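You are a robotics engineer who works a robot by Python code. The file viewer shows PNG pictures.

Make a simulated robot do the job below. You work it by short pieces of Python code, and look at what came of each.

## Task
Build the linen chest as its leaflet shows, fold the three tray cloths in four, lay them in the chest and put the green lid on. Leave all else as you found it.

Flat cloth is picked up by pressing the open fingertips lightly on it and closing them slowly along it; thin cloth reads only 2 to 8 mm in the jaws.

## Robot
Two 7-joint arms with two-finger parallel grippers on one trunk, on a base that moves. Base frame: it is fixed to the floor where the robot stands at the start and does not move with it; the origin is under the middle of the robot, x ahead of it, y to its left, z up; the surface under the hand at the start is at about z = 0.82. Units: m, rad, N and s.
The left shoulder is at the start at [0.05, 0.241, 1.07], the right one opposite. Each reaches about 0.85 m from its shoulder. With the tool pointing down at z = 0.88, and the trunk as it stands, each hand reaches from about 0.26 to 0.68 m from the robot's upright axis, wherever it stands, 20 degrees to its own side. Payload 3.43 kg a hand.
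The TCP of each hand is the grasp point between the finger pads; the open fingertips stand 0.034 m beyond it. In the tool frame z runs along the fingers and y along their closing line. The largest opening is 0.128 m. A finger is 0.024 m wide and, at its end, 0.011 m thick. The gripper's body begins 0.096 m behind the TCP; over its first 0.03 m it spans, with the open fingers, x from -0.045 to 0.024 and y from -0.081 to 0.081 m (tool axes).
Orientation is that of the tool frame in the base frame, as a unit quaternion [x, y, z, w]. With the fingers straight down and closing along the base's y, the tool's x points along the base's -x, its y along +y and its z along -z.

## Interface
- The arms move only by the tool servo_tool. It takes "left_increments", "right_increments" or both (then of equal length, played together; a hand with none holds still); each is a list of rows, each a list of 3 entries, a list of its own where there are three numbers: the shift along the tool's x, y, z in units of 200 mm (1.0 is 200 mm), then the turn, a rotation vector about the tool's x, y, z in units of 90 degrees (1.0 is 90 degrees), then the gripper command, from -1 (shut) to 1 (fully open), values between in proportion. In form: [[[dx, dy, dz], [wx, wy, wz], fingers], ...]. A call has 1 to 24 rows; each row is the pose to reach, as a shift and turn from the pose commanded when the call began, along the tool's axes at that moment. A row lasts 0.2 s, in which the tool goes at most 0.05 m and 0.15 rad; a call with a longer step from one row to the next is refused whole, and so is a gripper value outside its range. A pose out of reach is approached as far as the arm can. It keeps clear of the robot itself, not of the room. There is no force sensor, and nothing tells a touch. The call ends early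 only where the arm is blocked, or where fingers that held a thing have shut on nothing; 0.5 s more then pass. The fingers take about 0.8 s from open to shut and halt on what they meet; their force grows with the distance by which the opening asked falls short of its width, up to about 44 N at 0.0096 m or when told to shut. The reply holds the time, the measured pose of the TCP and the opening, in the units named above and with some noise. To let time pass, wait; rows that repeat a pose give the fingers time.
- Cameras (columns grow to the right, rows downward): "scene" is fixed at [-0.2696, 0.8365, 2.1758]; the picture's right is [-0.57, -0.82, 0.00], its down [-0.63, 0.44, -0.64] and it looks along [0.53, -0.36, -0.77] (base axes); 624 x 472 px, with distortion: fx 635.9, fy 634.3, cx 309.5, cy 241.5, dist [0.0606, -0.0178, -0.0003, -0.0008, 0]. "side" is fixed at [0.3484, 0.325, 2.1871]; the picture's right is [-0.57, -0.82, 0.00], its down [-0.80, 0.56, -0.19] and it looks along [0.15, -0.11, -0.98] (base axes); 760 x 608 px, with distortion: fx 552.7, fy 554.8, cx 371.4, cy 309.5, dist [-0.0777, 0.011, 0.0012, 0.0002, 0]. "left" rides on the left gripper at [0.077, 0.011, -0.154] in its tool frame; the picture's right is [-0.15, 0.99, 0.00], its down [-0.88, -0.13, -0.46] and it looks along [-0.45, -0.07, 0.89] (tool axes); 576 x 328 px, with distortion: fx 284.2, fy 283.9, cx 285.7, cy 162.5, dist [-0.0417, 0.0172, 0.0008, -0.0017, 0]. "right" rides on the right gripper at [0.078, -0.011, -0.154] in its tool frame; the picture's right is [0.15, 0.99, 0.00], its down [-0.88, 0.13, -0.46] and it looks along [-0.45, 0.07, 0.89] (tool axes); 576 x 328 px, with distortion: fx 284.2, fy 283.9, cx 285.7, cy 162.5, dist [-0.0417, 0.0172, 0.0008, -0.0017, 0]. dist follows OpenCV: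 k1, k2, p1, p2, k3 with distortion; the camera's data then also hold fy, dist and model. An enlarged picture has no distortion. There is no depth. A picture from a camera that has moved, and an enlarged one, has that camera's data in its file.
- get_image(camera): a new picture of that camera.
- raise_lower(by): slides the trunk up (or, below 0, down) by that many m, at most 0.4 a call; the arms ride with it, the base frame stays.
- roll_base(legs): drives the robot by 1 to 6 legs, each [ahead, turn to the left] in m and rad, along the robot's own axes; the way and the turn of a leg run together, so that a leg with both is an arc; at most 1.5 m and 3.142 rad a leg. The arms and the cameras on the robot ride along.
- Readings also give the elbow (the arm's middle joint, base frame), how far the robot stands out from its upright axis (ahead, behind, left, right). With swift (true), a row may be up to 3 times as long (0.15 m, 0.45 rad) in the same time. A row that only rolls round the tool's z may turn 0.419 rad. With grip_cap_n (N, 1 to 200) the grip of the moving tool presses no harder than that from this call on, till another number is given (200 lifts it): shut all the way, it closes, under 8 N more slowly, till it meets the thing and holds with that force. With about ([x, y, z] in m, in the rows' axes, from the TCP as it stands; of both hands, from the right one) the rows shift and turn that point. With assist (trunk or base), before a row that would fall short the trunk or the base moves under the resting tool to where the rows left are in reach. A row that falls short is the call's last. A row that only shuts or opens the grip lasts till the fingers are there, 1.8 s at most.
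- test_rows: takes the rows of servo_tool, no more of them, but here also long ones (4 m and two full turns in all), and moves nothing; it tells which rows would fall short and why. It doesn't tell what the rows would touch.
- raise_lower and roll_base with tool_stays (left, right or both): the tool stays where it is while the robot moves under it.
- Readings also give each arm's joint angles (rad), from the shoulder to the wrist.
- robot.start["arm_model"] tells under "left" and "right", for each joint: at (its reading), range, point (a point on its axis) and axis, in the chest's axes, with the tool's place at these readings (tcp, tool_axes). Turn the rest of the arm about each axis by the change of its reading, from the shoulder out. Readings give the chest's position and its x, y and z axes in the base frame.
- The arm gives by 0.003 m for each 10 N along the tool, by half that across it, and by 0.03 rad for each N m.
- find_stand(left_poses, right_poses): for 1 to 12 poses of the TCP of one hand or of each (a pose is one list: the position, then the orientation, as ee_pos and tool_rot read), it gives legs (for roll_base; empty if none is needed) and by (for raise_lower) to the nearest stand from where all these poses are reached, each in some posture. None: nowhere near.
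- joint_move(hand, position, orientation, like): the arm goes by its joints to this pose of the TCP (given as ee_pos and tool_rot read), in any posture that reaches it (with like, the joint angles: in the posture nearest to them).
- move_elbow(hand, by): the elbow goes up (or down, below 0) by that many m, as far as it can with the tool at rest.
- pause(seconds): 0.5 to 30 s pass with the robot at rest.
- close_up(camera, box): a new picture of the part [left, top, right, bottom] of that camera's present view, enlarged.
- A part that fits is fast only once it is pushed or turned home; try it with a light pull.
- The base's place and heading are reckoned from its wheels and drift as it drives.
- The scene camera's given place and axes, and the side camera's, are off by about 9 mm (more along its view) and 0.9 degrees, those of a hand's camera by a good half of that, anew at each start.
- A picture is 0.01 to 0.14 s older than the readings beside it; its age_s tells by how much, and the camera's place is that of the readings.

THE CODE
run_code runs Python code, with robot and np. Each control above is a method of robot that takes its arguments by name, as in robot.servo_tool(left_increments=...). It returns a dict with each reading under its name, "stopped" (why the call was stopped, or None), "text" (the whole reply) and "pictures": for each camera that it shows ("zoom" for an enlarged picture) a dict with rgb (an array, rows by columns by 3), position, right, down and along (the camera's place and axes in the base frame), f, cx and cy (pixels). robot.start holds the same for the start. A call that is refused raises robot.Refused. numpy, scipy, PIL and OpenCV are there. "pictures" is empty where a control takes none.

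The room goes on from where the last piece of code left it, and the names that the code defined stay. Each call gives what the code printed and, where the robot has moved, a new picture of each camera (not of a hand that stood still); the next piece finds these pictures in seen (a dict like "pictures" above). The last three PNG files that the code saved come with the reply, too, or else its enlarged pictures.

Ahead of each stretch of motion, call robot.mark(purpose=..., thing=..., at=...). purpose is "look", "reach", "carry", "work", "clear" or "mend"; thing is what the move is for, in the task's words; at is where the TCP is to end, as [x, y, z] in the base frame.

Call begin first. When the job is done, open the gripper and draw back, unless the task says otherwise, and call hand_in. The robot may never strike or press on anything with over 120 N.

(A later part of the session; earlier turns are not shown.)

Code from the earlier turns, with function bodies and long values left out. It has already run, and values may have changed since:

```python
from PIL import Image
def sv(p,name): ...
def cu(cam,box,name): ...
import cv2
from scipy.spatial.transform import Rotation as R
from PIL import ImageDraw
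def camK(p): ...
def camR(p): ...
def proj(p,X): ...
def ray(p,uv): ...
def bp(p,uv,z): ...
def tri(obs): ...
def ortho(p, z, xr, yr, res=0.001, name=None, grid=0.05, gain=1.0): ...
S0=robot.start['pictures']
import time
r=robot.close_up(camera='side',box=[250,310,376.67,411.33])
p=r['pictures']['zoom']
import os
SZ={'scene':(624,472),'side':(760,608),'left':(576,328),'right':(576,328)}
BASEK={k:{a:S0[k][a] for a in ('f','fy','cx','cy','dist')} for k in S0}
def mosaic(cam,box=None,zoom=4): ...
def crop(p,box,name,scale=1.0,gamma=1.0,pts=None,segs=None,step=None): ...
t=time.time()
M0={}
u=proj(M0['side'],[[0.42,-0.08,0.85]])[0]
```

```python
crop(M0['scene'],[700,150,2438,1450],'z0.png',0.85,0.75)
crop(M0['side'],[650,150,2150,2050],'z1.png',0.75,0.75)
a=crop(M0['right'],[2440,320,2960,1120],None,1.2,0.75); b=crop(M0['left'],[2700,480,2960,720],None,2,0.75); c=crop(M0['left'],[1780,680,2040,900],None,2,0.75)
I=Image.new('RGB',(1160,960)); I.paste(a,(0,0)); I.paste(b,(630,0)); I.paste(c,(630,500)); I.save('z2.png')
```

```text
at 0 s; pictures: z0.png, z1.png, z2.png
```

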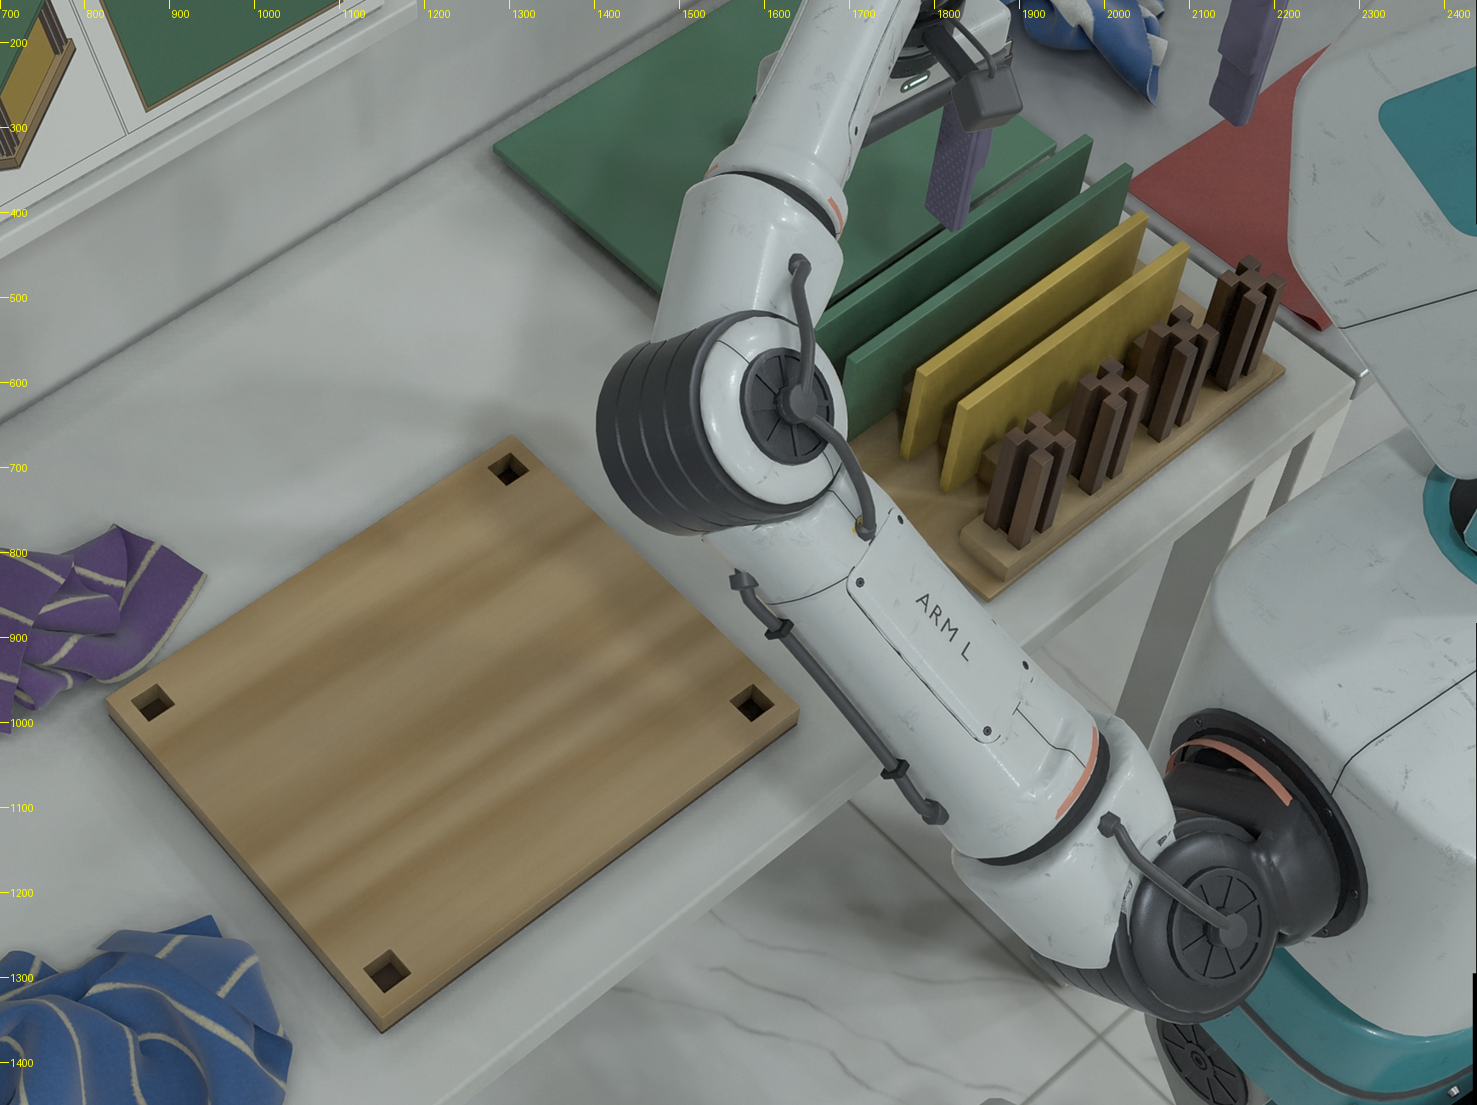

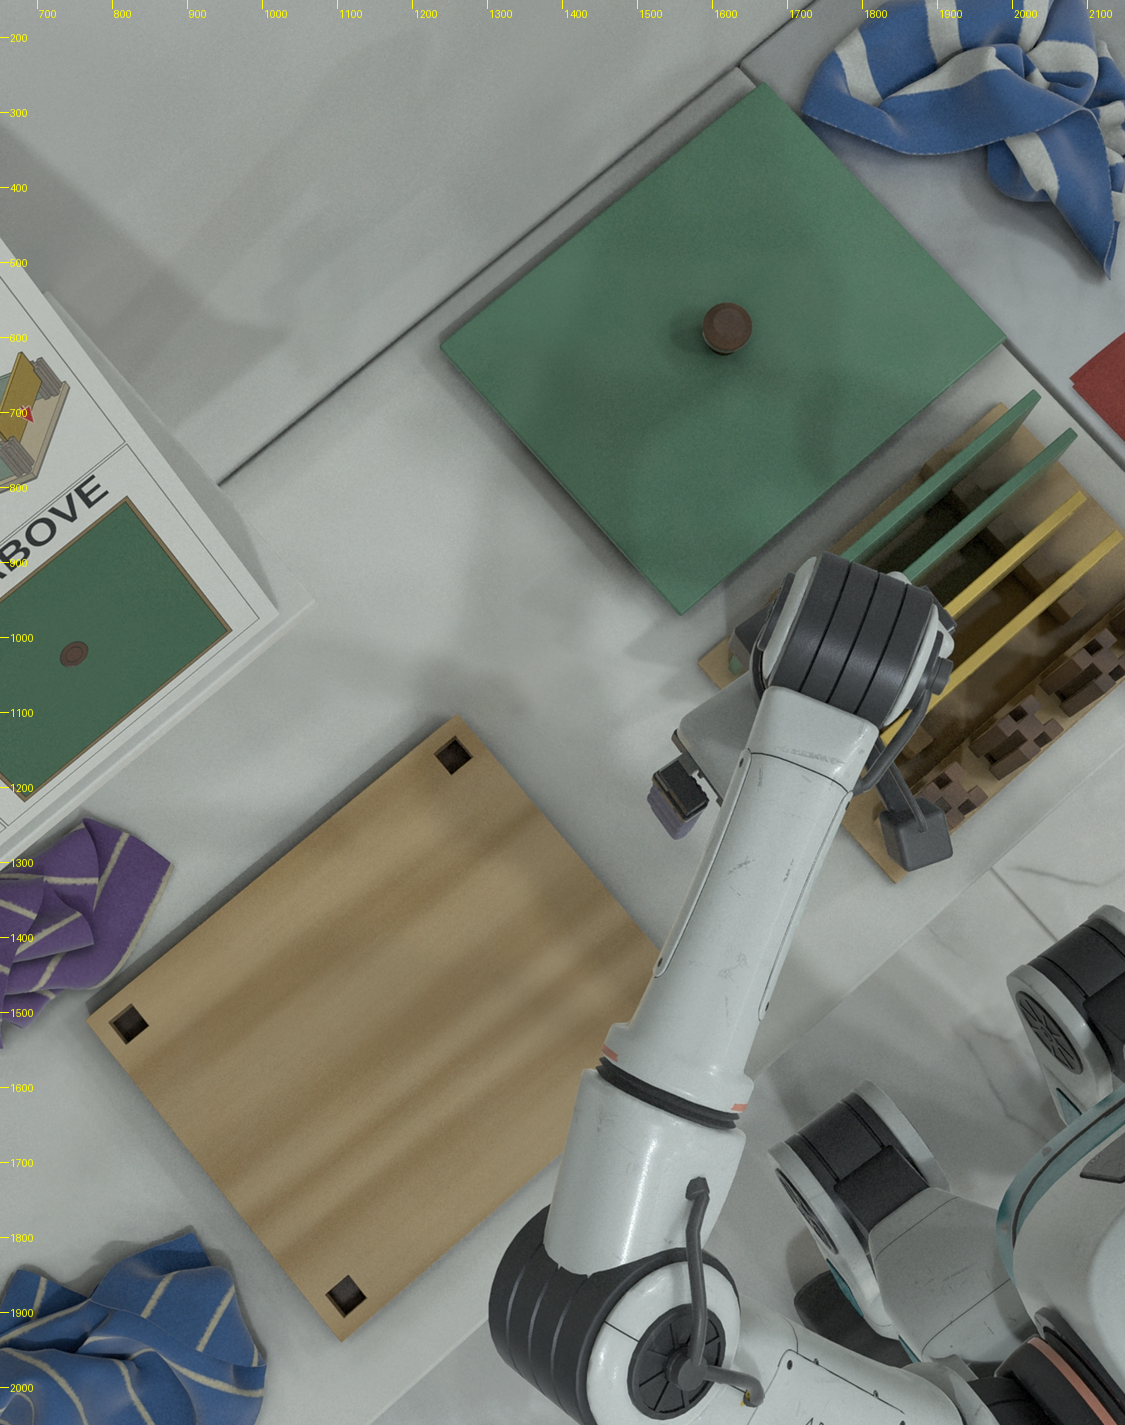

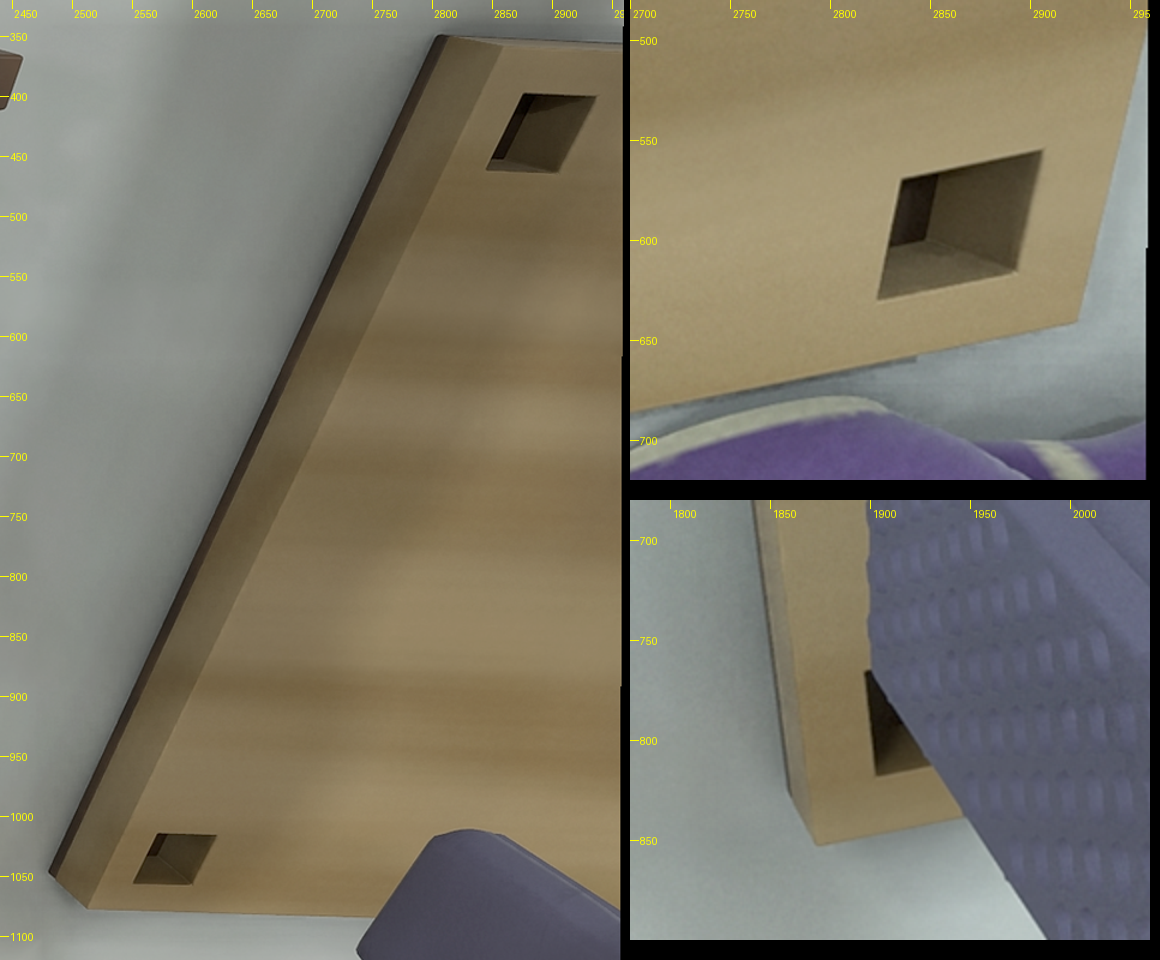

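```python
from scipy.optimize import least_squares
def Rz(a): return np.array([[np.cos(a),-np.sin(a),0],[np.sin(a),np.cos(a),0],[0,0,1.]])
SG={'NR':(-1,-1),'NL':(-1,1),'FL':(1,1),'FR':(1,-1)}
P={}
def addp(n,v,s=None): P[n]=[float(v),s,float(v)]
for c in ('left','right','side','scene'):
    for i in range(3):
        addp(f'{c}_t{i}',0,0.003 if c in('left','right') else 0.009); addp(f'{c}_r{i}',0,0.007 if c in('left','right') else 0.014)
def obj(n,x,y,z,a): addp(n+'_x',x);addp(n+'_y',y);addp(n+'_z',z);addp(n+'_a',a)
obj('B',0.42,0.35,0.84,0.085); addp('B_lx',0.26);addp('B_ly',0.31);addp('B_hx',0.11);addp('B_hy',0.135);addp('B_w',0.02)
for i in range(4): obj(f'P{i+1}',0.34,-0.0-0.06*i,0.92,0.09)
addp('P_w',0.035);addp('P_s',0.011);addp('P_c',0.016)
for i,n in enumerate(('Y1','Y2','G1','G2')): obj(n,0.39+0.037*i,-0.09,0.9,0.09)
addp('Y_l',0.2);addp('G_l',0.25);addp('W_t',0.008)
obj('K',0.42,-0.09,0.825,0.09);addp('K_lx',0.2);addp('K_ly',0.28)
obj('L',0.68,-0.09,0.84,0.09);addp('L_lx',0.25);addp('L_ly',0.30)
def V(): return {k:v[0] for k,v in P.items()}
def loc(v,n,pts): return np.atleast_2d(pts)@Rz(v[n+'_a']).T+[v[n+'_x'],v[n+'_y'],v[n+'_z']]
def mpt(v,name):
    n,c=name.split('.')[0],name.split('.')[-1]; sx,sy=SG[c]
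    if n=='B':
        if name.count('.')==2:
            hx,hy=SG[name.split('.')[1]]; return loc(v,n,[hx*v['B_hx']+sx*v['B_w']/2,hy*v['B_hy']+sy*v['B_w']/2,0])[0]
        return loc(v,n,[sx*v['B_lx']/2,sy*v['B_ly']/2,0])[0]
    if n[0]=='P': return loc(v,n,[sx*v['P_w']/2,sy*v['P_w']/2,0])[0]
    if n[0] in 'YG': return loc(v,n,[sx*v['W_t']/2,sy*v[n[0]+'_l']/2,0])[0]
    return loc(v,n,[sx*v[n+'_lx']/2,sy*v[n+'_ly']/2,0])[0]
def corr(p,v,cam=None):
    c=cam or p['cam']; Rm=camR(p)
    t=np.array([v[f'{c}_t{i}'] for i in range(3)]); r=R.from_rotvec([v[f'{c}_r{i}'] for i in range(3)]).as_matrix()
    R2=r@Rm; q=dict(p); q.update(position=p['position']+t@Rm,right=R2[0],down=R2[1],along=R2[2]); return q
OB=[]
def ob(view,off,sc,d):
    for n,u in d.items(): OB.append((view,n,np.array(off)+(np.array(u)+.5)/sc-.5))
def four(n,a,order=('NR','NL','FL','FR')): return {f'{n}.{c}':u for c,u in zip(order,a) if u is not None}
d={}
d.update(four('P4',[(268,140),(425,143),(413,301),(262,296)]));d.update(four('P3',[(603,149),(757,153),(730,311),(583,305)]))
d.update(four('P2',[(932,159),(1088,164),(1048,319),(904,316)]));d.update(four('P1',[(1259,170),(1415,176),(1362,329),(1222,324)]))
d.update(four('Y1',[(292,439),(1222,464),(1213,498),(290,473)]));d.update(four('Y2',[(283,585),(1177,608),(1168,638),(282,616)]))
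d.update(four('G1',[(171,717),(1239,742),(1230,770),(170,746)]));d.update(four('G2',[(166,843),(1196,866),None,None]))
d.update(four('K',[(133,46),(1277,86),None,(126,762)]))
ob('right',(1280,220),1.2,d)
d={}; d.update(four('B.NR',[(523,93),(597,96),(558,172),(485,169)])); d.update(four('B.FR',[(157,833),(217,835),(193,884),(133,882)])); d.update({'B.NR':(503,46),'B.FR':(88,908)})
ob('right',(2440,320),1.2,d)
d={}
d.update(four('P1',[(849,142),(991,100),(1052,262),(916,302)]));d.update(four('P2',[(552,232),(686,191),(757,345),(629,384)]))
d.update(four('P3',[(270,316),(398,277),(479,426),(357,461)]));d.update(four('P4',[(3,396),(123,359),(212,502),(98,534)]))
d.update(four('Y1',[(288,650),(1098,430),(1110,465),(306,679)]));d.update(four('Y2',[(373,778),(1154,577),(1166,610),(390,806)]))
d.update(four('G1',[(366,919),(1305,689),(1314,719),(383,943)]));d.update(four('G2',[(442,1026),(1349,815),(1357,843),(458,1049)]))
d.update({'K.NL':(1228,45),'K.FL':(1443,758),'L.NL':(1435,866),'L.NR':(566,1066)})
ob('left',(0,0),1.05,d)
d=four('B.FL',[(901-630,179),(1044-630,149),(1018-630,271),(877-630,300)]); d['B.FL']=(1077-630,321); ob('left',(2700,480),2,d)
ob('left',(1780,680),2,{'B.FR.NR':(864-630,672-500),'B.FR.FR':(875-630,776-500),'B.FR':(818-630,845-500)})
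ob('side',(1497,631),1.4,{'G2.FR':(744,53),'G2.NR':(758,68),'G1.FR':(812,124),'G1.NR':(826,139),'Y2.FR':(829,242),'Y2.NR':(843,257),'Y1.FR':(897,315),'Y1.NR':(911,330),'P4.NR':(1077,440),'P3.NR':(939,565),'P3.FR':(879,500),'P2.NR':(800,688),'P2.FR':(740,623),'P1.NR':(659,814),'P1.FR':(600,748),'K.FR':(683,77),'K.FL':(116,565),'K.NL':(486,976),'L.NL':(86,474)})
d={'L.FL':(441,346),'L.FR':(763,83),'L.NR':(1007,339),'B.FR':(456,714),'B.FL':(86,1018),'B.NL':(342,1342)}
d.update(four('B.FR',[(472,757),(450,775),(434,754),(455,735)]));d.update(four('B.FL',[(149,1025),(126,1044),(109,1022),(131,1003)]));d.update(four('B.NL',[(367,1298),(342,1317),(325,1295),(348,1275)]))
ob('side',(650,150),0.75,d)
d={'L.FL':(493,147),'L.NR':(1056,145),'B.FR':(512,434),'B.FL':(106,699),'B.NL':(382,1016),'B.NR':(801,708),'G2.FR':(1086,134),'G2.NR':(1094,141),'G1.FR':(1125,163),'G1.NR':(1133,170),'Y2.FR':(1141,211),'Y2.NR':(1149,218),'Y1.FR':(1182,241),'Y1.NR':(1190,248),'Y1.FL':(957,401),'Y1.NL':(965,410),'Y2.FL':(916,368),'Y2.NL':(924,377),'K.NR':(1285,368),'K.NL':(989,598)}
d.update(four('B.FR',[(529,470),(505,486),(487,468),(511,452)]));d.update(four('B.FL',[(174,703),(148,721),(131,701),(157,684)]));d.update(four('B.NL',[(411,973),(383,993),(363,970),(391,950)]));d.update(four('B.NR',[(774,705),(750,723),(730,702),(754,684)]))
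ob('scene',(700,150),0.85,d)
FING={'left':[((0.012,0.064,0.034),(1898,606)),((-0.012,0.064,0.034),(1900,762)),((0.012,-0.064,0.034),(950,737)),((-0.012,-0.064,0.034),(997,878))],
'right':[((0.012,-0.064,0.034),(1008,600)),((-0.012,-0.064,0.034),(1008,758)),((0.012,0.064,0.034),(1943,717)),((-0.012,0.064,0.034),(1898,860))]}
def solve(resf,free=None,loss='soft_l1',fs=1.5):
    keys=[k for k in P if free is None or free(k)]
    def f(x):
        v=V(); v.update(zip(keys,x))
        return np.r_[resf(v),[(v[k]-P[k][2])/(P[k][1] or 1.0) for k in keys]]
    s=least_squares(f,[P[k][0] for k in keys],x_scale=0.001,loss=loss,f_scale=fs,max_nfev=40)
    for k,x in zip(keys,s.x): P[k][0]=x
    C=np.linalg.pinv(s.jac.T@s.jac); return s,dict(zip(keys,np.sqrt(np.diag(C))))
def fing_res(v,sig=7):
    o=[]
    for c in FING:
        p=corr(M0[c],v); X=R.from_quat(M0[c]['q']).apply([a for a,b in FING[c]])+M0[c]['tcp']
        o.append(((proj(p,X)-[b for a,b in FING[c]])/sig).ravel())
    return np.concatenate(o)
def res0(v):
    o=[]
    for c in M0:
        L=[x for x in OB if x[0]==c]; p=corr(M0[c],v)
        o.append(((proj(p,[mpt(v,n) for _,n,_ in L])-[u for _,_,u in L])/1.5).ravel())
    return np.r_[np.concatenate(o),fing_res(v)]
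s,sd=solve(res0)
print(np.sqrt(np.mean(res0(V())**2)),fing_res(V(),1))
print({k:(round(P[k][0],4),round(sd[k],4)) for k in P}.__repr__().replace('np.float64',''))
```

```text
0.5719622158915685 [-2.0017 -4.7024 -1.8967  5.9057  1.149  -3.8836  5.4653  7.0381  3.284  -4.7625  4.5836  0.4948 -2.8953 -3.9328 -5.1626  2.8358]
{'left_t0': ((0.0063), (0.0006)), 'left_r0': ((-0.0023), (0.0027)), 'left_t1': ((-0.0024), (0.0008)), 'left_r1': ((0.0088), (0.0014)), 'left_t2': ((0.0068), (0.0011)), 'left_r2': ((0.0012), (0.0021)), 'right_t0': ((-0.0021), (0.0008)), 'right_r0': ((0.0075), (0.0016)), 'right_t1': ((-0.0023), (0.0006)), 'right_r1': ((-0.0066), (0.0024)), 'right_t2': ((0.0031), (0.0011)), 'right_r2': ((-0.0149), (0.0022)), 'side_t0': ((-0.0013), (0.0047)), 'side_r0': ((0.0025), (0.0033)), 'side_t1': ((-0.0061), (0.0042)), 'side_r1': ((-0.0047), (0.0036)), 'side_t2': ((0.0067), (0.0028)), 'side_r2': ((-0.0001), (0.0024)), 'scene_t0': ((-0.0024), (0.0042)), 'scene_r0': ((-0.0065), (0.0024)), 'scene_t1': ((0.0019), (0.0039)), 'scene_r1': ((0.0166), (0.0024)), 'scene_t2': ((0.0007), (0.0041)), 'scene_r2': ((0.0051), (0.0022)), 'B_x': ((0.4366), (0.0014)), 'B_y': ((0.3607), (0.0011)), 'B_z': ((0.8375), (0.0017)), 'B_a': ((0.0887), (0.0025)), 'B_lx': ((0.2596), (0.0008)), 'B_ly': ((0.3092), (0.001)), 'B_hx': ((0.1101), (0.0003)), 'B_hy': ((0.1351), (0.0004)), 'B_w': ((0.0186), (0.0002)), 'P1_x': ((0.3491), (0.0007)), 'P1_y': ((0.0041), (0.0005)), 'P1_z': ((0.9246), (0.0013)), 'P1_a': ((0.1054), (0.0062)), 'P2_x': ((0.3556), (0.0006)), 'P2_y': ((-0.0597), (0.0005)), 'P2_z': ((0.9247), (0.0012)), 'P2_a': ((0.1089), (0.0062)), 'P3_x': ((0.3621), (0.0006)), 'P3_y': ((-0.1235), (0.0005)), 'P3_z': ((0.9246), (0.0012)), 'P3_a': ((0.1017), (0.0062)), 'P4_x': ((0.3686), (0.0007)), 'P4_y':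 ((-0.1869), (0.0006)), 'P4_z': ((0.925), (0.0013)), 'P4_a': ((0.1061), (0.0065)), 'P_w': ((0.0296), (0.0001)), 'P_s': ((0.011), (1.0)), 'P_c': ((0.016), (1.0)), 'Y1_x': ((0.4115), (0.0007)), 'Y1_y': ((-0.0861), (0.0005)), 'Y1_z': ((0.9081), (0.0013)), 'Y1_a': ((0.1022), (0.0026)), 'Y2_x': ((0.4453), (0.0007)), 'Y2_y': ((-0.0826), (0.0005)), 'Y2_z': ((0.9079), (0.0013)), 'Y2_a': ((0.1018), (0.0027)), 'G1_x': ((0.4791), (0.0008)), 'G1_y': ((-0.079), (0.0005)), 'G1_z': ((0.9079), (0.0013)), 'G1_a': ((0.1026), (0.0026)), 'G2_x': ((0.5131), (0.0008)), 'G2_y': ((-0.0756), (0.0006)), 'G2_z': ((0.9076), (0.0013)), 'G2_a': ((0.1019), (0.0027)), 'Y_l': ((0.2044), (0.0005)), 'G_l': ((0.2544), (0.0006)), 'W_t': ((0.0075), (0.0001)), 'K_x': ((0.4352), (0.0009)), 'K_y': ((-0.0835), (0.0006)), 'K_z': ((0.8237), (0.0016)), 'K_a': ((0.103), (0.0028)), 'K_lx': ((0.1948), (0.0007)), 'K_ly': ((0.2796), (0.0008)), 'L_x': ((0.6876), (0.0015)), 'L_y': ((-0.0781), (0.0011)), 'L_z': ((0.8345), (0.0022)), 'L_a': ((0.1017), (0.003)), 'L_lx': ((0.2486), (0.001)), 'L_ly': ((0.2981), (0.0012))}
at 0 s; pictures: none, as the robot has not moved
```

```python
ML={'side':mosaic('side',[0,140,340,480],3),'scene':mosaic('scene',[40,10,330,290],3)}
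for i,k in enumerate(ML):
    h,w=ML[k]['rgb'].shape[:2]; crop(ML[k],[0,0,w,h],f'z{i}.png',1.3,1.3); print(w,h)
```

```text
1069 1074
867 835
at 0 s; pictures: z0.png, z1.png
```

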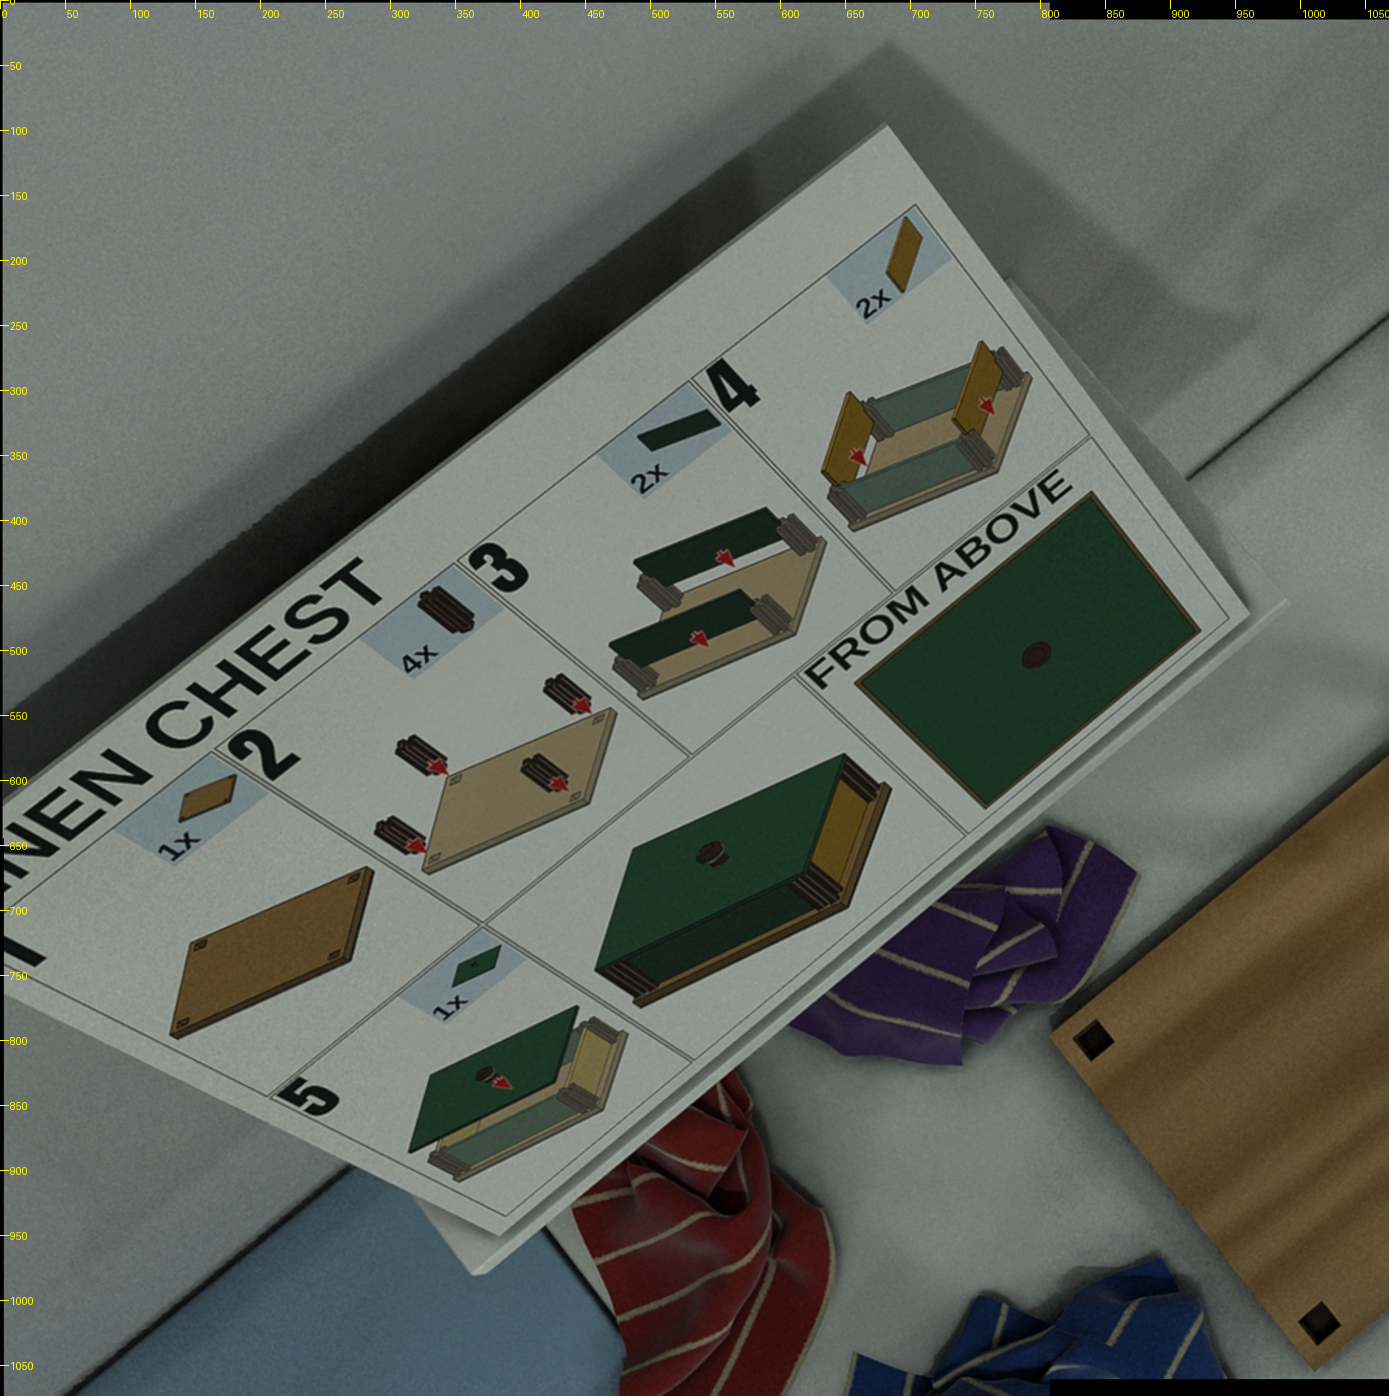

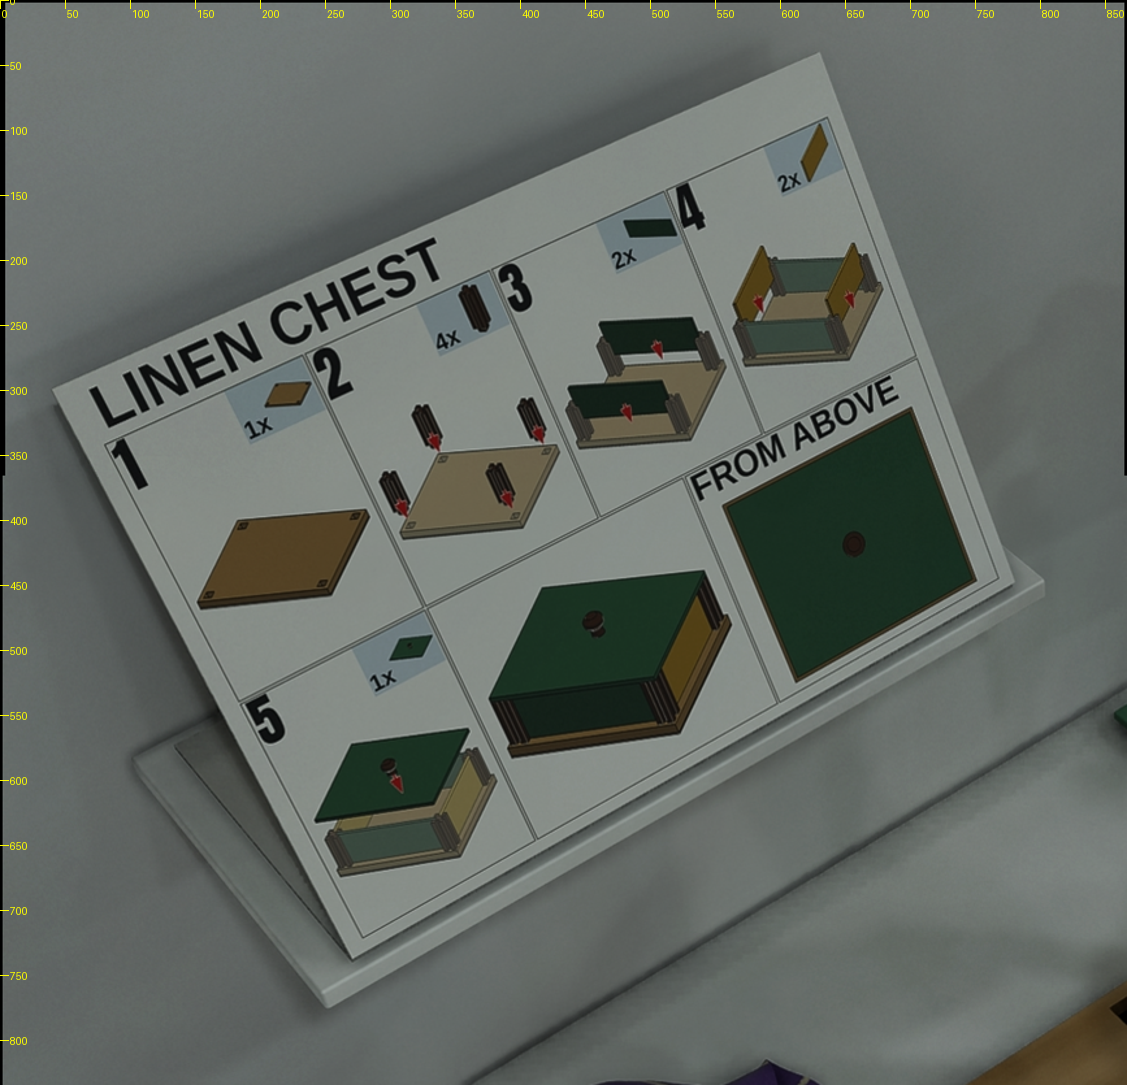

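```python
v=V(); a=corr(ML['side'],v); b=corr(ML['scene'],v)
for n,(u1,u2) in {'card TR':((888,125),(821,52)),'card BR':((1250,614),(1014,584)),'card BL':((499,1235),(354,959)),'shelf FR':((1289,600),(1045,580)),'shelf FL':((474,1275),(326,991))}.items():
    print(n,tri([(a,np.array(u1)/1.3),(b,np.array(u2)/1.3)]))
X=tri([(a,np.array((474,1275))/1.3),(b,np.array((326,991))/1.3)])[0]
print('back-left',bp(b,np.array((131,759))/1.3,X[2]), 'bottom',bp(b,np.array((329,1007))/1.3,X[2]-0.018))
ortho(corr(M0['side'],v),0.82,(0.15,0.9),(-0.4,1.0),0.001,'z1.png',0.1)
ortho(corr(M0['scene'],v),0.82,(0.15,0.9),(-0.4,1.0),0.001,'z2.png',0.1)
AM=robot.start['arm_model']
def fk(hand,q,full=False):
    m=AM[hand]; Rm=np.eye(3); t=np.zeros(3); pts=[];axs=[]
    for i in range(7):
        p=Rm@np.array(m['point'][i])+t; ax=Rm@np.array(m['axis'][i]); ax/=np.linalg.norm(ax); pts.append(p); axs.append(ax)
        Ri=R.from_rotvec(ax*(q[i]-m['at'][i])).as_matrix(); Rm=Ri@Rm; t=Ri@(t-p)+p
    tcp=Rm@np.array(m['tcp'])+t; T=Rm@np.array(m['tool_axes']).T
    return (tcp,T,np.array(pts),np.array(axs)) if full else (tcp,T)
print(fk('left',AM['left']['at'],True))
p=np.array(AM['left']['point']); print(np.linalg.norm(p[3]-p[1]),np.linalg.norm(p[5]-p[3]))
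```

```text
card TR (array([0.7525, 0.3046, 1.4828]), [0.0002, 0.0002])
card BR (array([0.6035, 0.2899, 1.2215]), [0.0001, 0.0001])
card BL (array([0.56  , 0.7075, 1.2227]), [0.0004, 0.0004])
shelf FR (array([0.5997, 0.2715, 1.2179]), [0.0002, 0.0002])
shelf FL (array([0.5525, 0.7264, 1.2186]), [0.0003, 0.0003])
back-left [[0.7564 0.75   1.2186]] bottom [[0.5574 0.7269 1.2006]]
(array([0.4282, 0.1038, 0.0284]), array([[-1.    , -0.0023, -0.0005],
       [-0.0023,  1.    , -0.0003],
       [ 0.0005, -0.0003, -1.    ]]), array([[0.05  , 0.1768, 0.    ],
       [0.05  , 0.2412, 0.    ],
       [0.1093, 0.2774, 0.0618],
       [0.2571, 0.3443, 0.2073],
       [0.3198, 0.274 , 0.2344],
       [0.4283, 0.1039, 0.2644],
       [0.4283, 0.1038, 0.2094]]), array([[ 0.    , -1.    ,  0.    ],
       [-0.721 ,  0.    ,  0.6929],
       [-0.6381, -0.3898, -0.664 ],
       [ 0.6148,  0.2612, -0.7441],
       [-0.532 ,  0.8339, -0.1468],
       [ 0.8431,  0.5377, -0.0006],
       [ 0.0005,  0.0003,  1.    ]]))
0.3106337232175541 0.3006027444984493
at 0 s; pictures: z1.png, z2.png
```

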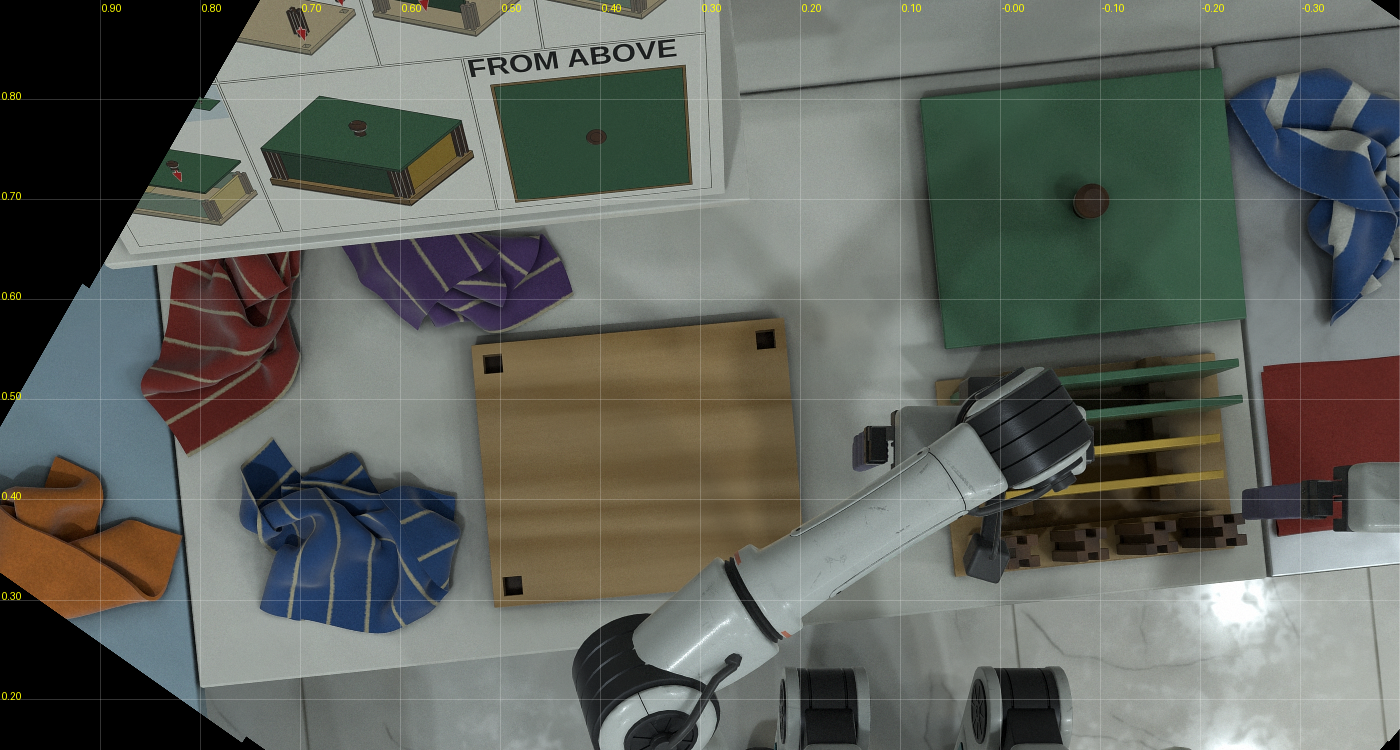

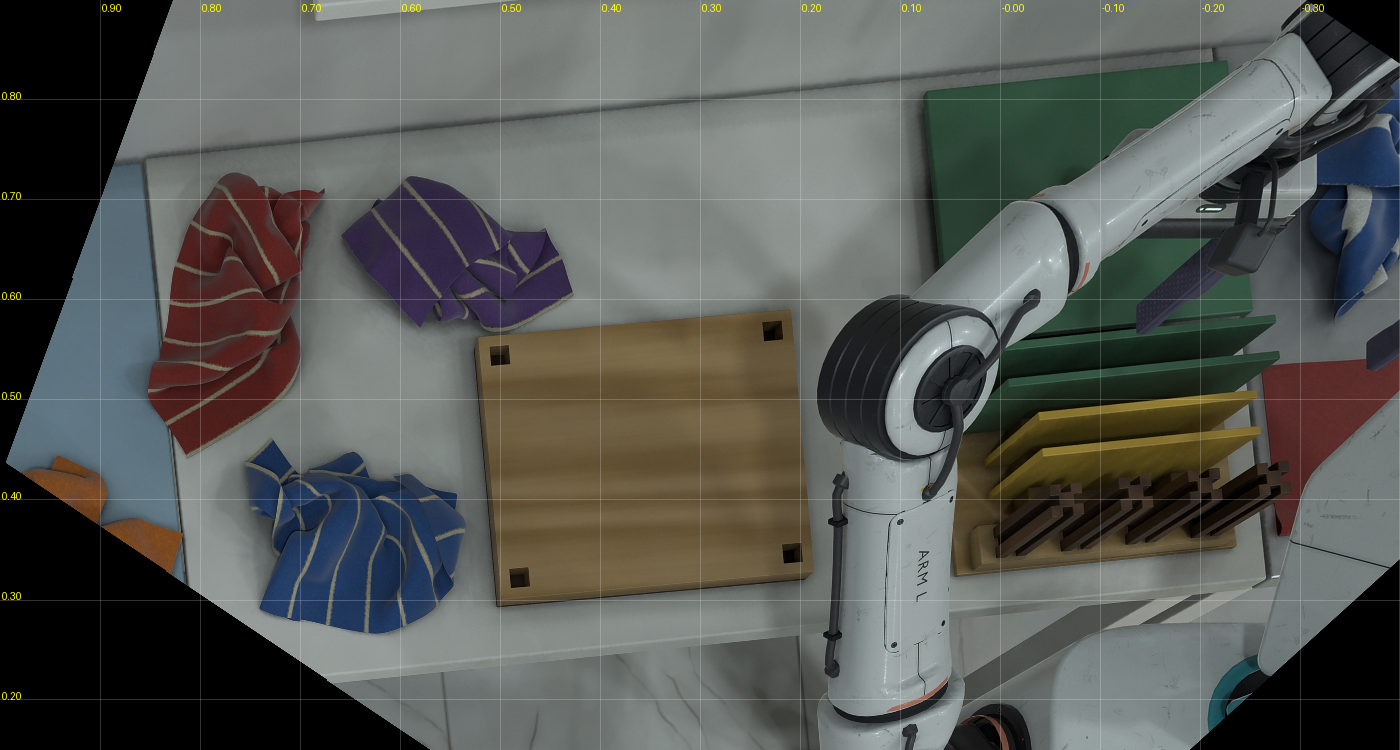

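```python
from scipy.ndimage import map_coordinates, gaussian_filter1d
P['P_s'][0]=0.010;P['P_c'][0]=0.014
addp('P_h',0.085,0.01);addp('W_h',0.083,0.01);addp('B_t',0.015,0.01);addp('bev',0.0005,0.0005);addp('L_t',0.008,0.005)
addp('P_pw',0.016,0.003);addp('P_ph',0.014,0.005)
E3=np.eye(3)
def box_edges(lo,hi,which='tvb'):
    o=[];lo=np.array(lo,float);hi=np.array(hi,float)
    for ax in range(3):
        i,j=[k for k in range(3) if k!=ax]
        for si in(-1,1):
            for sj in(-1,1):
                kind='v' if ax==2 else('t' if sj>0 else 'b')
                if kind not in which: continue
                A=lo.copy();A[i]=hi[i] if si>0 else lo[i];A[j]=hi[j] if sj>0 else lo[j];B=A.copy();B[ax]=hi[ax]
                o.append((A,B,E3[i]*si,E3[j]*sj))
    return o
def shape(v,ty):
    # returns edges, boxes, bevel
    if ty=='B':
        h=np.array([v['B_lx']/2,v['B_ly']/2,0]); lo=-h-[0,0,v['B_t']]; E=box_edges(lo,h,'t'); w=v['B_w']/2
        for sx,sy in SG.values():
            c=np.array([sx*v['B_hx'],sy*v['B_hy'],0])
            E+=[(A,B,-n1,n2) for A,B,n1,n2 in box_edges(c-[w,w,.01],c+[w,w,0],'t')]
        return E,[(lo,h)],0
    if ty in('P','Pp'):
        W,s,c,H=v['P_w']/2,v['P_s']/2,v['P_c']/2,v['P_h'];E=[];Bx=[((-c,-c,-H),(c,c,0))]
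        for sx,sy in SG.values():
            lo=(min(sx*s,sx*W),min(sy*s,sy*W),-H);hi=(max(sx*s,sx*W),max(sy*s,sy*W),0);Bx.append((lo,hi))
            for e in box_edges(lo,hi):
                m=(e[0]+e[1])/2
                if abs(m[0])<s+1e-6 and abs(m[1])<s+1e-6: continue
                if m[2]<-H+1e-6 and max(abs(m[0]),abs(m[1]))<W-1e-6: continue
                E.append(e)
        for k in (0,1):
            for sg in(-1,1):
                A=np.zeros(3);A[k]=sg*c;A[1-k]=-s;B=A.copy();B[1-k]=s;E.append((A,B,E3[k]*sg,E3[2]))
        if ty=='Pp':
            w=v['P_pw']/2; lo=(-w,-w,-H-v['P_ph']);hi=(w,w,-H);Bx.append((lo,hi));E+=box_edges(lo,hi,'vb')
        return E,Bx,v['bev']
    if ty in 'YG':
        h=np.array([v['W_t']/2,v[ty+'_l']/2,0]);lo=-h-[0,0,v['W_h']];return box_edges(lo,h),[(lo,h)],v['bev']
    h=np.array([v[ty+'_lx']/2,v[ty+'_ly']/2,0]);lo=-h-[0,0,v['L_t'] if ty=='L' else 0.004];return box_edges(lo,h,'t'),[(lo,h)],v['bev']
INST={n:(n[0],None) for n in ('B','K','L','P1','P2','P3','P4','Y1','Y2','G1','G2')}  # name:(type,hand or None)
def ipose(v,n,view=None):
    Rm=Rz(v[n+'_a'])@R.from_rotvec([v.get(n+'_rx',0),v.get(n+'_ry',0),0]).as_matrix(); t=np.array([v[n+'_x'],v[n+'_y'],v[n+'_z']])
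    if INST[n][1]:
        hand,R0=INST[n][1]; T,tc=vtool(v,view,hand); return T@R0@Rm,tc+T@R0@t
    return Rm,t
def vdelta(v,view):
    k=view.get('id')
    if k+'_d0' in v: d=[v[f'{k}_d{i}'] for i in range(6)]; return np.array(d[:3]),R.from_rotvec(d[3:]).as_matrix()
    return np.zeros(3),np.eye(3)
def vtool(v,view,hand):
    tc,q=view['tools'][hand]; T=R.from_quat(q).as_matrix()
    if view['cam']==hand: dt,dR=vdelta(v,view); return dR@T,tc+dt
    return T,tc
def vcam(v,view):
    p=corr(view,v)
    if view['cam'] in('left','right'):
        dt,dR=vdelta(v,view); tc=view['tools'][view['cam']][0]
        p['position']=tc+dt+dR@(p['position']-tc)
        for k in('right','down','along'): p[k]=dR@p[k]
    return p
def pin(p,X):
    c=(X-p['position'])@np.array([p['right'],p['down'],p['along']]).T
    return np.stack([p['f']*c[...,0]/c[...,2]+p['cx'],p['f']*c[...,1]/c[...,2]+p['cy']],-1)
def wedges(v,view,n,p,cache=None):
    ty=INST[n][0]
    if cache is not None and ty in cache: E,bev=cache[ty]
    else:
        E,Bx,bev=shape(v,ty); E=np.array(E)
        if cache is not None: cache[ty]=(E,bev)
    Rm,t=ipose(v,n,view); A=E[:,0]@Rm.T+t;B=E[:,1]@Rm.T+t;n1=E[:,2]@Rm.T;n2=E[:,3]@Rm.T
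    d=p['position']-(A+B)/2; f1=(d*n1).sum(1)>0;f2=(d*n2).sum(1)>0
    m=np.cross(B-A,d);m/=np.linalg.norm(m,axis=1)[:,None];m*=np.sign((m*(n1+n2)).sum(1))[:,None]
    m=np.where((f1&f2)[:,None],(n1+n2)/2**.5,m);o=bev*(m-n1-n2)
    return A+o,B+o,f1|f2,f1&f2
def hit(o,X,Rm,t,lo,hi):
    o=(o-t)@Rm;D=(X-t)@Rm-o;D=np.where(abs(D)<1e-12,1e-12,D)
    a=(np.array(lo)-o)/D;b=(np.array(hi)-o)/D;t0=np.minimum(a,b).max(1);t1=np.maximum(a,b).min(1)
    return (t1>t0)&(t1>0)&(t0<1)
def occl(v,view,p,X):
    oc=np.zeros(len(X),bool)
    for n in view['inst']+view.get('occ',[]):
        Rm,t=ipose(v,n,view)
        for lo,hi in shape(v,INST[n][0])[1]: oc|=hit(p['position'],X,Rm,t,np.array(lo)+0.0006,np.array(hi)-0.0006)
    for h in view['tools']:
        T,tc=vtool(v,view,h);g=view['gaps'][h]/2
        for s in(-1,1):
            for z0,z1,th,w in((0.0,0.035,0.015,0.0135),(-0.1,0.0,0.028,0.015)):
                oc|=hit(p['position'],X,T,tc,(-w,min(s*(g-.0005),s*(g+th)),z0),(w,max(s*(g-.0005),s*(g+th)),z1))
        oc|=hit(p['position'],X,T,tc,(-0.045,-0.09,-0.14),(0.026,0.09,-0.094))
    return oc
def measure(view,win=5,only=None,minlen=14,thr=1.2):
    v=V();p=vcam(v,view);H,W=view['rgb'].shape[:2]
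    im=np.sqrt(view['rgb'].astype(np.float32)*255); out=[m for m in view.get('meas',[]) if only is not None and m[0] not in only]
    for n in (only or view['inst']):
        A,B,vis,inner=wedges(v,view,n,p)
        for i in np.where(vis)[0]:
            if (i,) in view.get('skip',{}).get(n,[]): continue
            if min((A[i]-p['position'])@p['along'],(B[i]-p['position'])@p['along'])<0.03: continue
            a,b=pin(p,A[i]),pin(p,B[i]);L=np.linalg.norm(b-a)
            if L<minlen: continue
            N=int(np.clip(L/2,8,150));s=np.linspace(0.15,0.85,N) if L<120 else np.linspace(14/L,1-14/L,N)
            X=A[i]+s[:,None]*(B[i]-A[i]);U=pin(p,X)
            ok=~occl(v,view,p,X)&(U[:,0]>win+12)&(U[:,0]<W-win-12)&(U[:,1]>win+12)&(U[:,1]<H-win-12)
            if ok.sum()<7: continue
            U=U[ok];tg=(b-a)/L;nr=np.array([-tg[1],tg[0]]);o=np.arange(-win-2,win+2.01,0.5)
            Q=U[:,None,:]+o[None,:,None]*nr
            pr=np.stack([map_coordinates(im[...,c],[Q[...,1],Q[...,0]],order=1) for c in range(3)],-1)
            pr=gaussian_filter1d(pr,1.5,axis=0,mode='nearest');g=np.linalg.norm(gaussian_filter1d(pr,2.0,axis=1,order=1,mode='nearest'),axis=2)*2/1.73
            k=g[:,3:-3].argmax(1)+3;ii=np.arange(len(k));y0,y1,y2=g[ii,k-1],g[ii,k],g[ii,k+1]
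            good=(y1>thr)&(y1>=y0)&(y1>=y2)
            if good.sum()<max(6,0.4*len(k)): continue
            off=(o[k]+0.25*(y0-y2)/(y0-2*y1+y2-1e-9))[good];Ug=U[good];tt=(Ug-a)@tg;dd=off
            best=None;rs=np.random.RandomState(0)
            for _ in range(25):
                j=rs.choice(len(tt),2,replace=False)
                if abs(tt[j[0]]-tt[j[1]])<3: continue
                c=np.polyfit(tt[j],dd[j],1);inl=abs(np.polyval(c,tt)-dd)<0.6
                if abs(c[0])<0.06 and(best is None or inl.sum()>best.sum()):best=inl
            if best is None or best.sum()<max(6,0.45*len(k)): continue
            c=np.polyfit(tt[best],dd[best],1);t2=np.percentile(tt[best],[15,85]);pts=a+t2[:,None]*tg+np.polyval(c,t2)[:,None]*nr
            sg=(1.3 if inner[i] and INST[n][0]!='B' else 0.6)*(1 if t2[1]-t2[0]>25 else 1.4)
            out.append((n,i,pts,sg))
    view['meas']=out;return len(out)
def vres(v,view,cache):
    p=vcam(v,view);o=[]
    for n in view['inst']:
        L=[m for m in view['meas'] if m[0]==n]
        if not L: continue
        A,B,_,_=wedges(v,view,n,p,cache);ix=[m[1] for m in L];a=pin(p,A[ix]);b=pin(p,B[ix]);tg=b-a;tg/=np.linalg.norm(tg,axis=1)[:,None]
        d=np.array([m[2] for m in L])-a[:,None];o.append(((d[...,1]*tg[:,None,0]-d[...,0]*tg[:,None,1])/np.array([m[3] for m in L])[:,None]).ravel())
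    return np.concatenate(o) if o else np.zeros(0)
def show(view,name,box=None,scale=None,gamma=0.7,model=True):
    v=V();p=vcam(v,view);H,W=view['rgb'].shape[:2];box=box or [0,0,W,H];segs=[]
    if model:
      for n in view['inst']:
        A,B,vis,_=wedges(v,view,n,p)
        for i in np.where(vis)[0]:
            X=A[i]+np.linspace(0,1,21)[:,None]*(B[i]-A[i]);ok=~occl(v,view,p,X)&((X-p['position'])@p['along']>0.03);U=pin(p,X)
            segs+=[(U[j],U[j+1]) for j in range(20) if ok[j] and ok[j+1]]
    return crop(view,box,name,scale or min(1400/(box[2]-box[0]),1100/(box[3]-box[1])),gamma,pts=[u for m in view.get('meas',[]) for u in m[2]] if model else None,segs=segs)
VIEWS=[]
def addview(m,id,inst,rd):
    m.update(id=id,inst=list(inst),tools={h:(np.array(rd[h+'_ee_pos']),np.array(rd[h+'_tool_rot'])) for h in('left','right')},gaps={h:rd[h+'_finger_gap'] for h in('left','right')},meas=[])
    if m['cam'] in('left','right'):
        for i in range(6): addp(f'{id}_d{i}',0,0.0005 if i<3 else 0.0015)
    VIEWS.append(m);return m
for k in M0: addview(M0[k],'v0'+k,INST.keys(),robot.start); print(k,measure(M0[k],5))
def resall(v,views=None):
    c={};return np.concatenate([vres(v,w,c) for w in (views or VIEWS)]+[fing_res(v)])
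t=time.time()
for it in range(2):
    s,sd=solve(resall,free=lambda k:k not in('P_pw','P_ph','B_t','L_t'),loss='cauchy',fs=1.5)
    print([ (w['id'],measure(w,3),np.median(abs(vres(V(),w,{}))).round(2)) for w in VIEWS],time.time()-t)
def pp(sel,sd=None): print('  '.join(f'{k}={P[k][0]:.4f}'+(f'({sd[k]*1e3:.1f})' if sd and k in sd else '') for k in P if sel(k)))
pp(lambda k:True,sd)
show(M0['right'],'z0.png',[1280,220,2480,1000])
```

```text
left 177
right 163
side 145
scene 152
[('v0left', 160, np.float64(0.38)), ('v0right', 171, np.float64(0.34)), ('v0side', 149, np.float64(0.3)), ('v0scene', 162, np.float64(0.16))] 11.408368110656738
[('v0left', 160, np.float64(0.4)), ('v0right', 172, np.float64(0.33)), ('v0side', 148, np.float64(0.29)), ('v0scene', 161, np.float64(0.16))] 18.363288402557373
left_t0=0.0061(0.7)  left_r0=0.0000(1.6)  left_t1=-0.0029(0.7)  left_r1=0.0074(2.0)  left_t2=0.0069(1.2)  left_r2=0.0011(2.8)  right_t0=-0.0023(0.7)  right_r0=0.0095(1.6)  right_t1=-0.0028(0.6)  right_r1=-0.0074(2.1)  right_t2=0.0035(1.2)  right_r2=-0.0147(2.8)  side_t0=-0.0019(1.9)  side_r0=0.0019(0.9)  side_t1=-0.0054(1.5)  side_r1=-0.0049(1.2)  side_t2=0.0071(2.9)  side_r2=-0.0002(2.8)  scene_t0=-0.0039(3.4)  scene_r0=-0.0047(0.8)  scene_t1=-0.0008(1.7)  scene_r1=0.0159(1.9)  scene_t2=0.0025(4.0)  scene_r2=0.0050(2.2)  B_x=0.4371(1.4)  B_y=0.3608(1.2)  B_z=0.8379(1.6)  B_a=0.0889(2.8)  B_lx=0.2601(0.7)  B_ly=0.3099(0.9)  B_hx=0.1100(0.3)  B_hy=0.1350(0.4)  B_w=0.0188(0.1)  P1_x=0.3494(0.7)  P1_y=0.0042(0.6)  P1_z=0.9248(1.4)  P1_a=0.1025(3.4)  P2_x=0.3559(0.7)  P2_y=-0.0595(0.6)  P2_z=0.9248(1.4)  P2_a=0.1039(3.4)  P3_x=0.3625(0.7)  P3_y=-0.1232(0.6)  P3_z=0.9249(1.4)  P3_a=0.1030(3.4)  P4_x=0.3690(0.8)  P4_y=-0.1869(0.7)  P4_z=0.9249(1.4)  P4_a=0.1034(3.6)  P_w=0.0299(0.1)  P_s=0.0090(0.1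)  P_c=0.0140(0.1)  Y1_x=0.4120(0.7)  Y1_y=-0.0859(0.6)  Y1_z=0.9083(1.5)  Y1_a=0.1022(2.9)  Y2_x=0.4458(0.8)  Y2_y=-0.0825(0.6)  Y2_z=0.9083(1.5)  Y2_a=0.1021(2.9)  G1_x=0.4796(0.8)  G1_y=-0.0789(0.6)  G1_z=0.9083(1.5)  G1_a=0.1023(2.9)  G2_x=0.5134(0.9)  G2_y=-0.0755(0.6)  G2_z=0.9080(1.5)  G2_a=0.1034(2.9)  Y_l=0.2046(0.6)  G_l=0.2546(0.7)  W_t=0.0078(0.1)  K_x=0.4359(0.8)  K_y=-0.0833(0.6)  K_z=0.8234(1.6)  K_a=0.1023(3.0)  K_lx=0.1964(0.6)  K_ly=0.2805(0.8)  L_x=0.6890(1.2)  L_y=-0.0787(1.0)  L_z=0.8339(1.6)  L_a=0.1009(3.0)  L_lx=0.2490(0.8)  L_ly=0.3000(0.9)  P_h=0.0847(0.3)  W_h=0.0842(0.3)  B_t=0.0150  bev=0.0005(0.1)  L_t=0.0080  P_pw=0.0160  P_ph=0.0140  v0left_d0=-0.0001(0.5)  v0left_d1=0.0001(0.5)  v0left_d2=-0.0000(0.5)  v0left_d3=-0.0003(1.5)  v0left_d4=-0.0000(1.5)  v0left_d5=-0.0001(1.5)  v0right_d0=0.0000(0.5)  v0right_d1=-0.0001(0.5)  v0right_d2=0.0001(0.5)  v0right_d3=0.0004(1.6)  v0right_d4=-0.0003(1.5)  v0right_d5=0.0000(1.5)
at 0 s; pictures: z0.png
```

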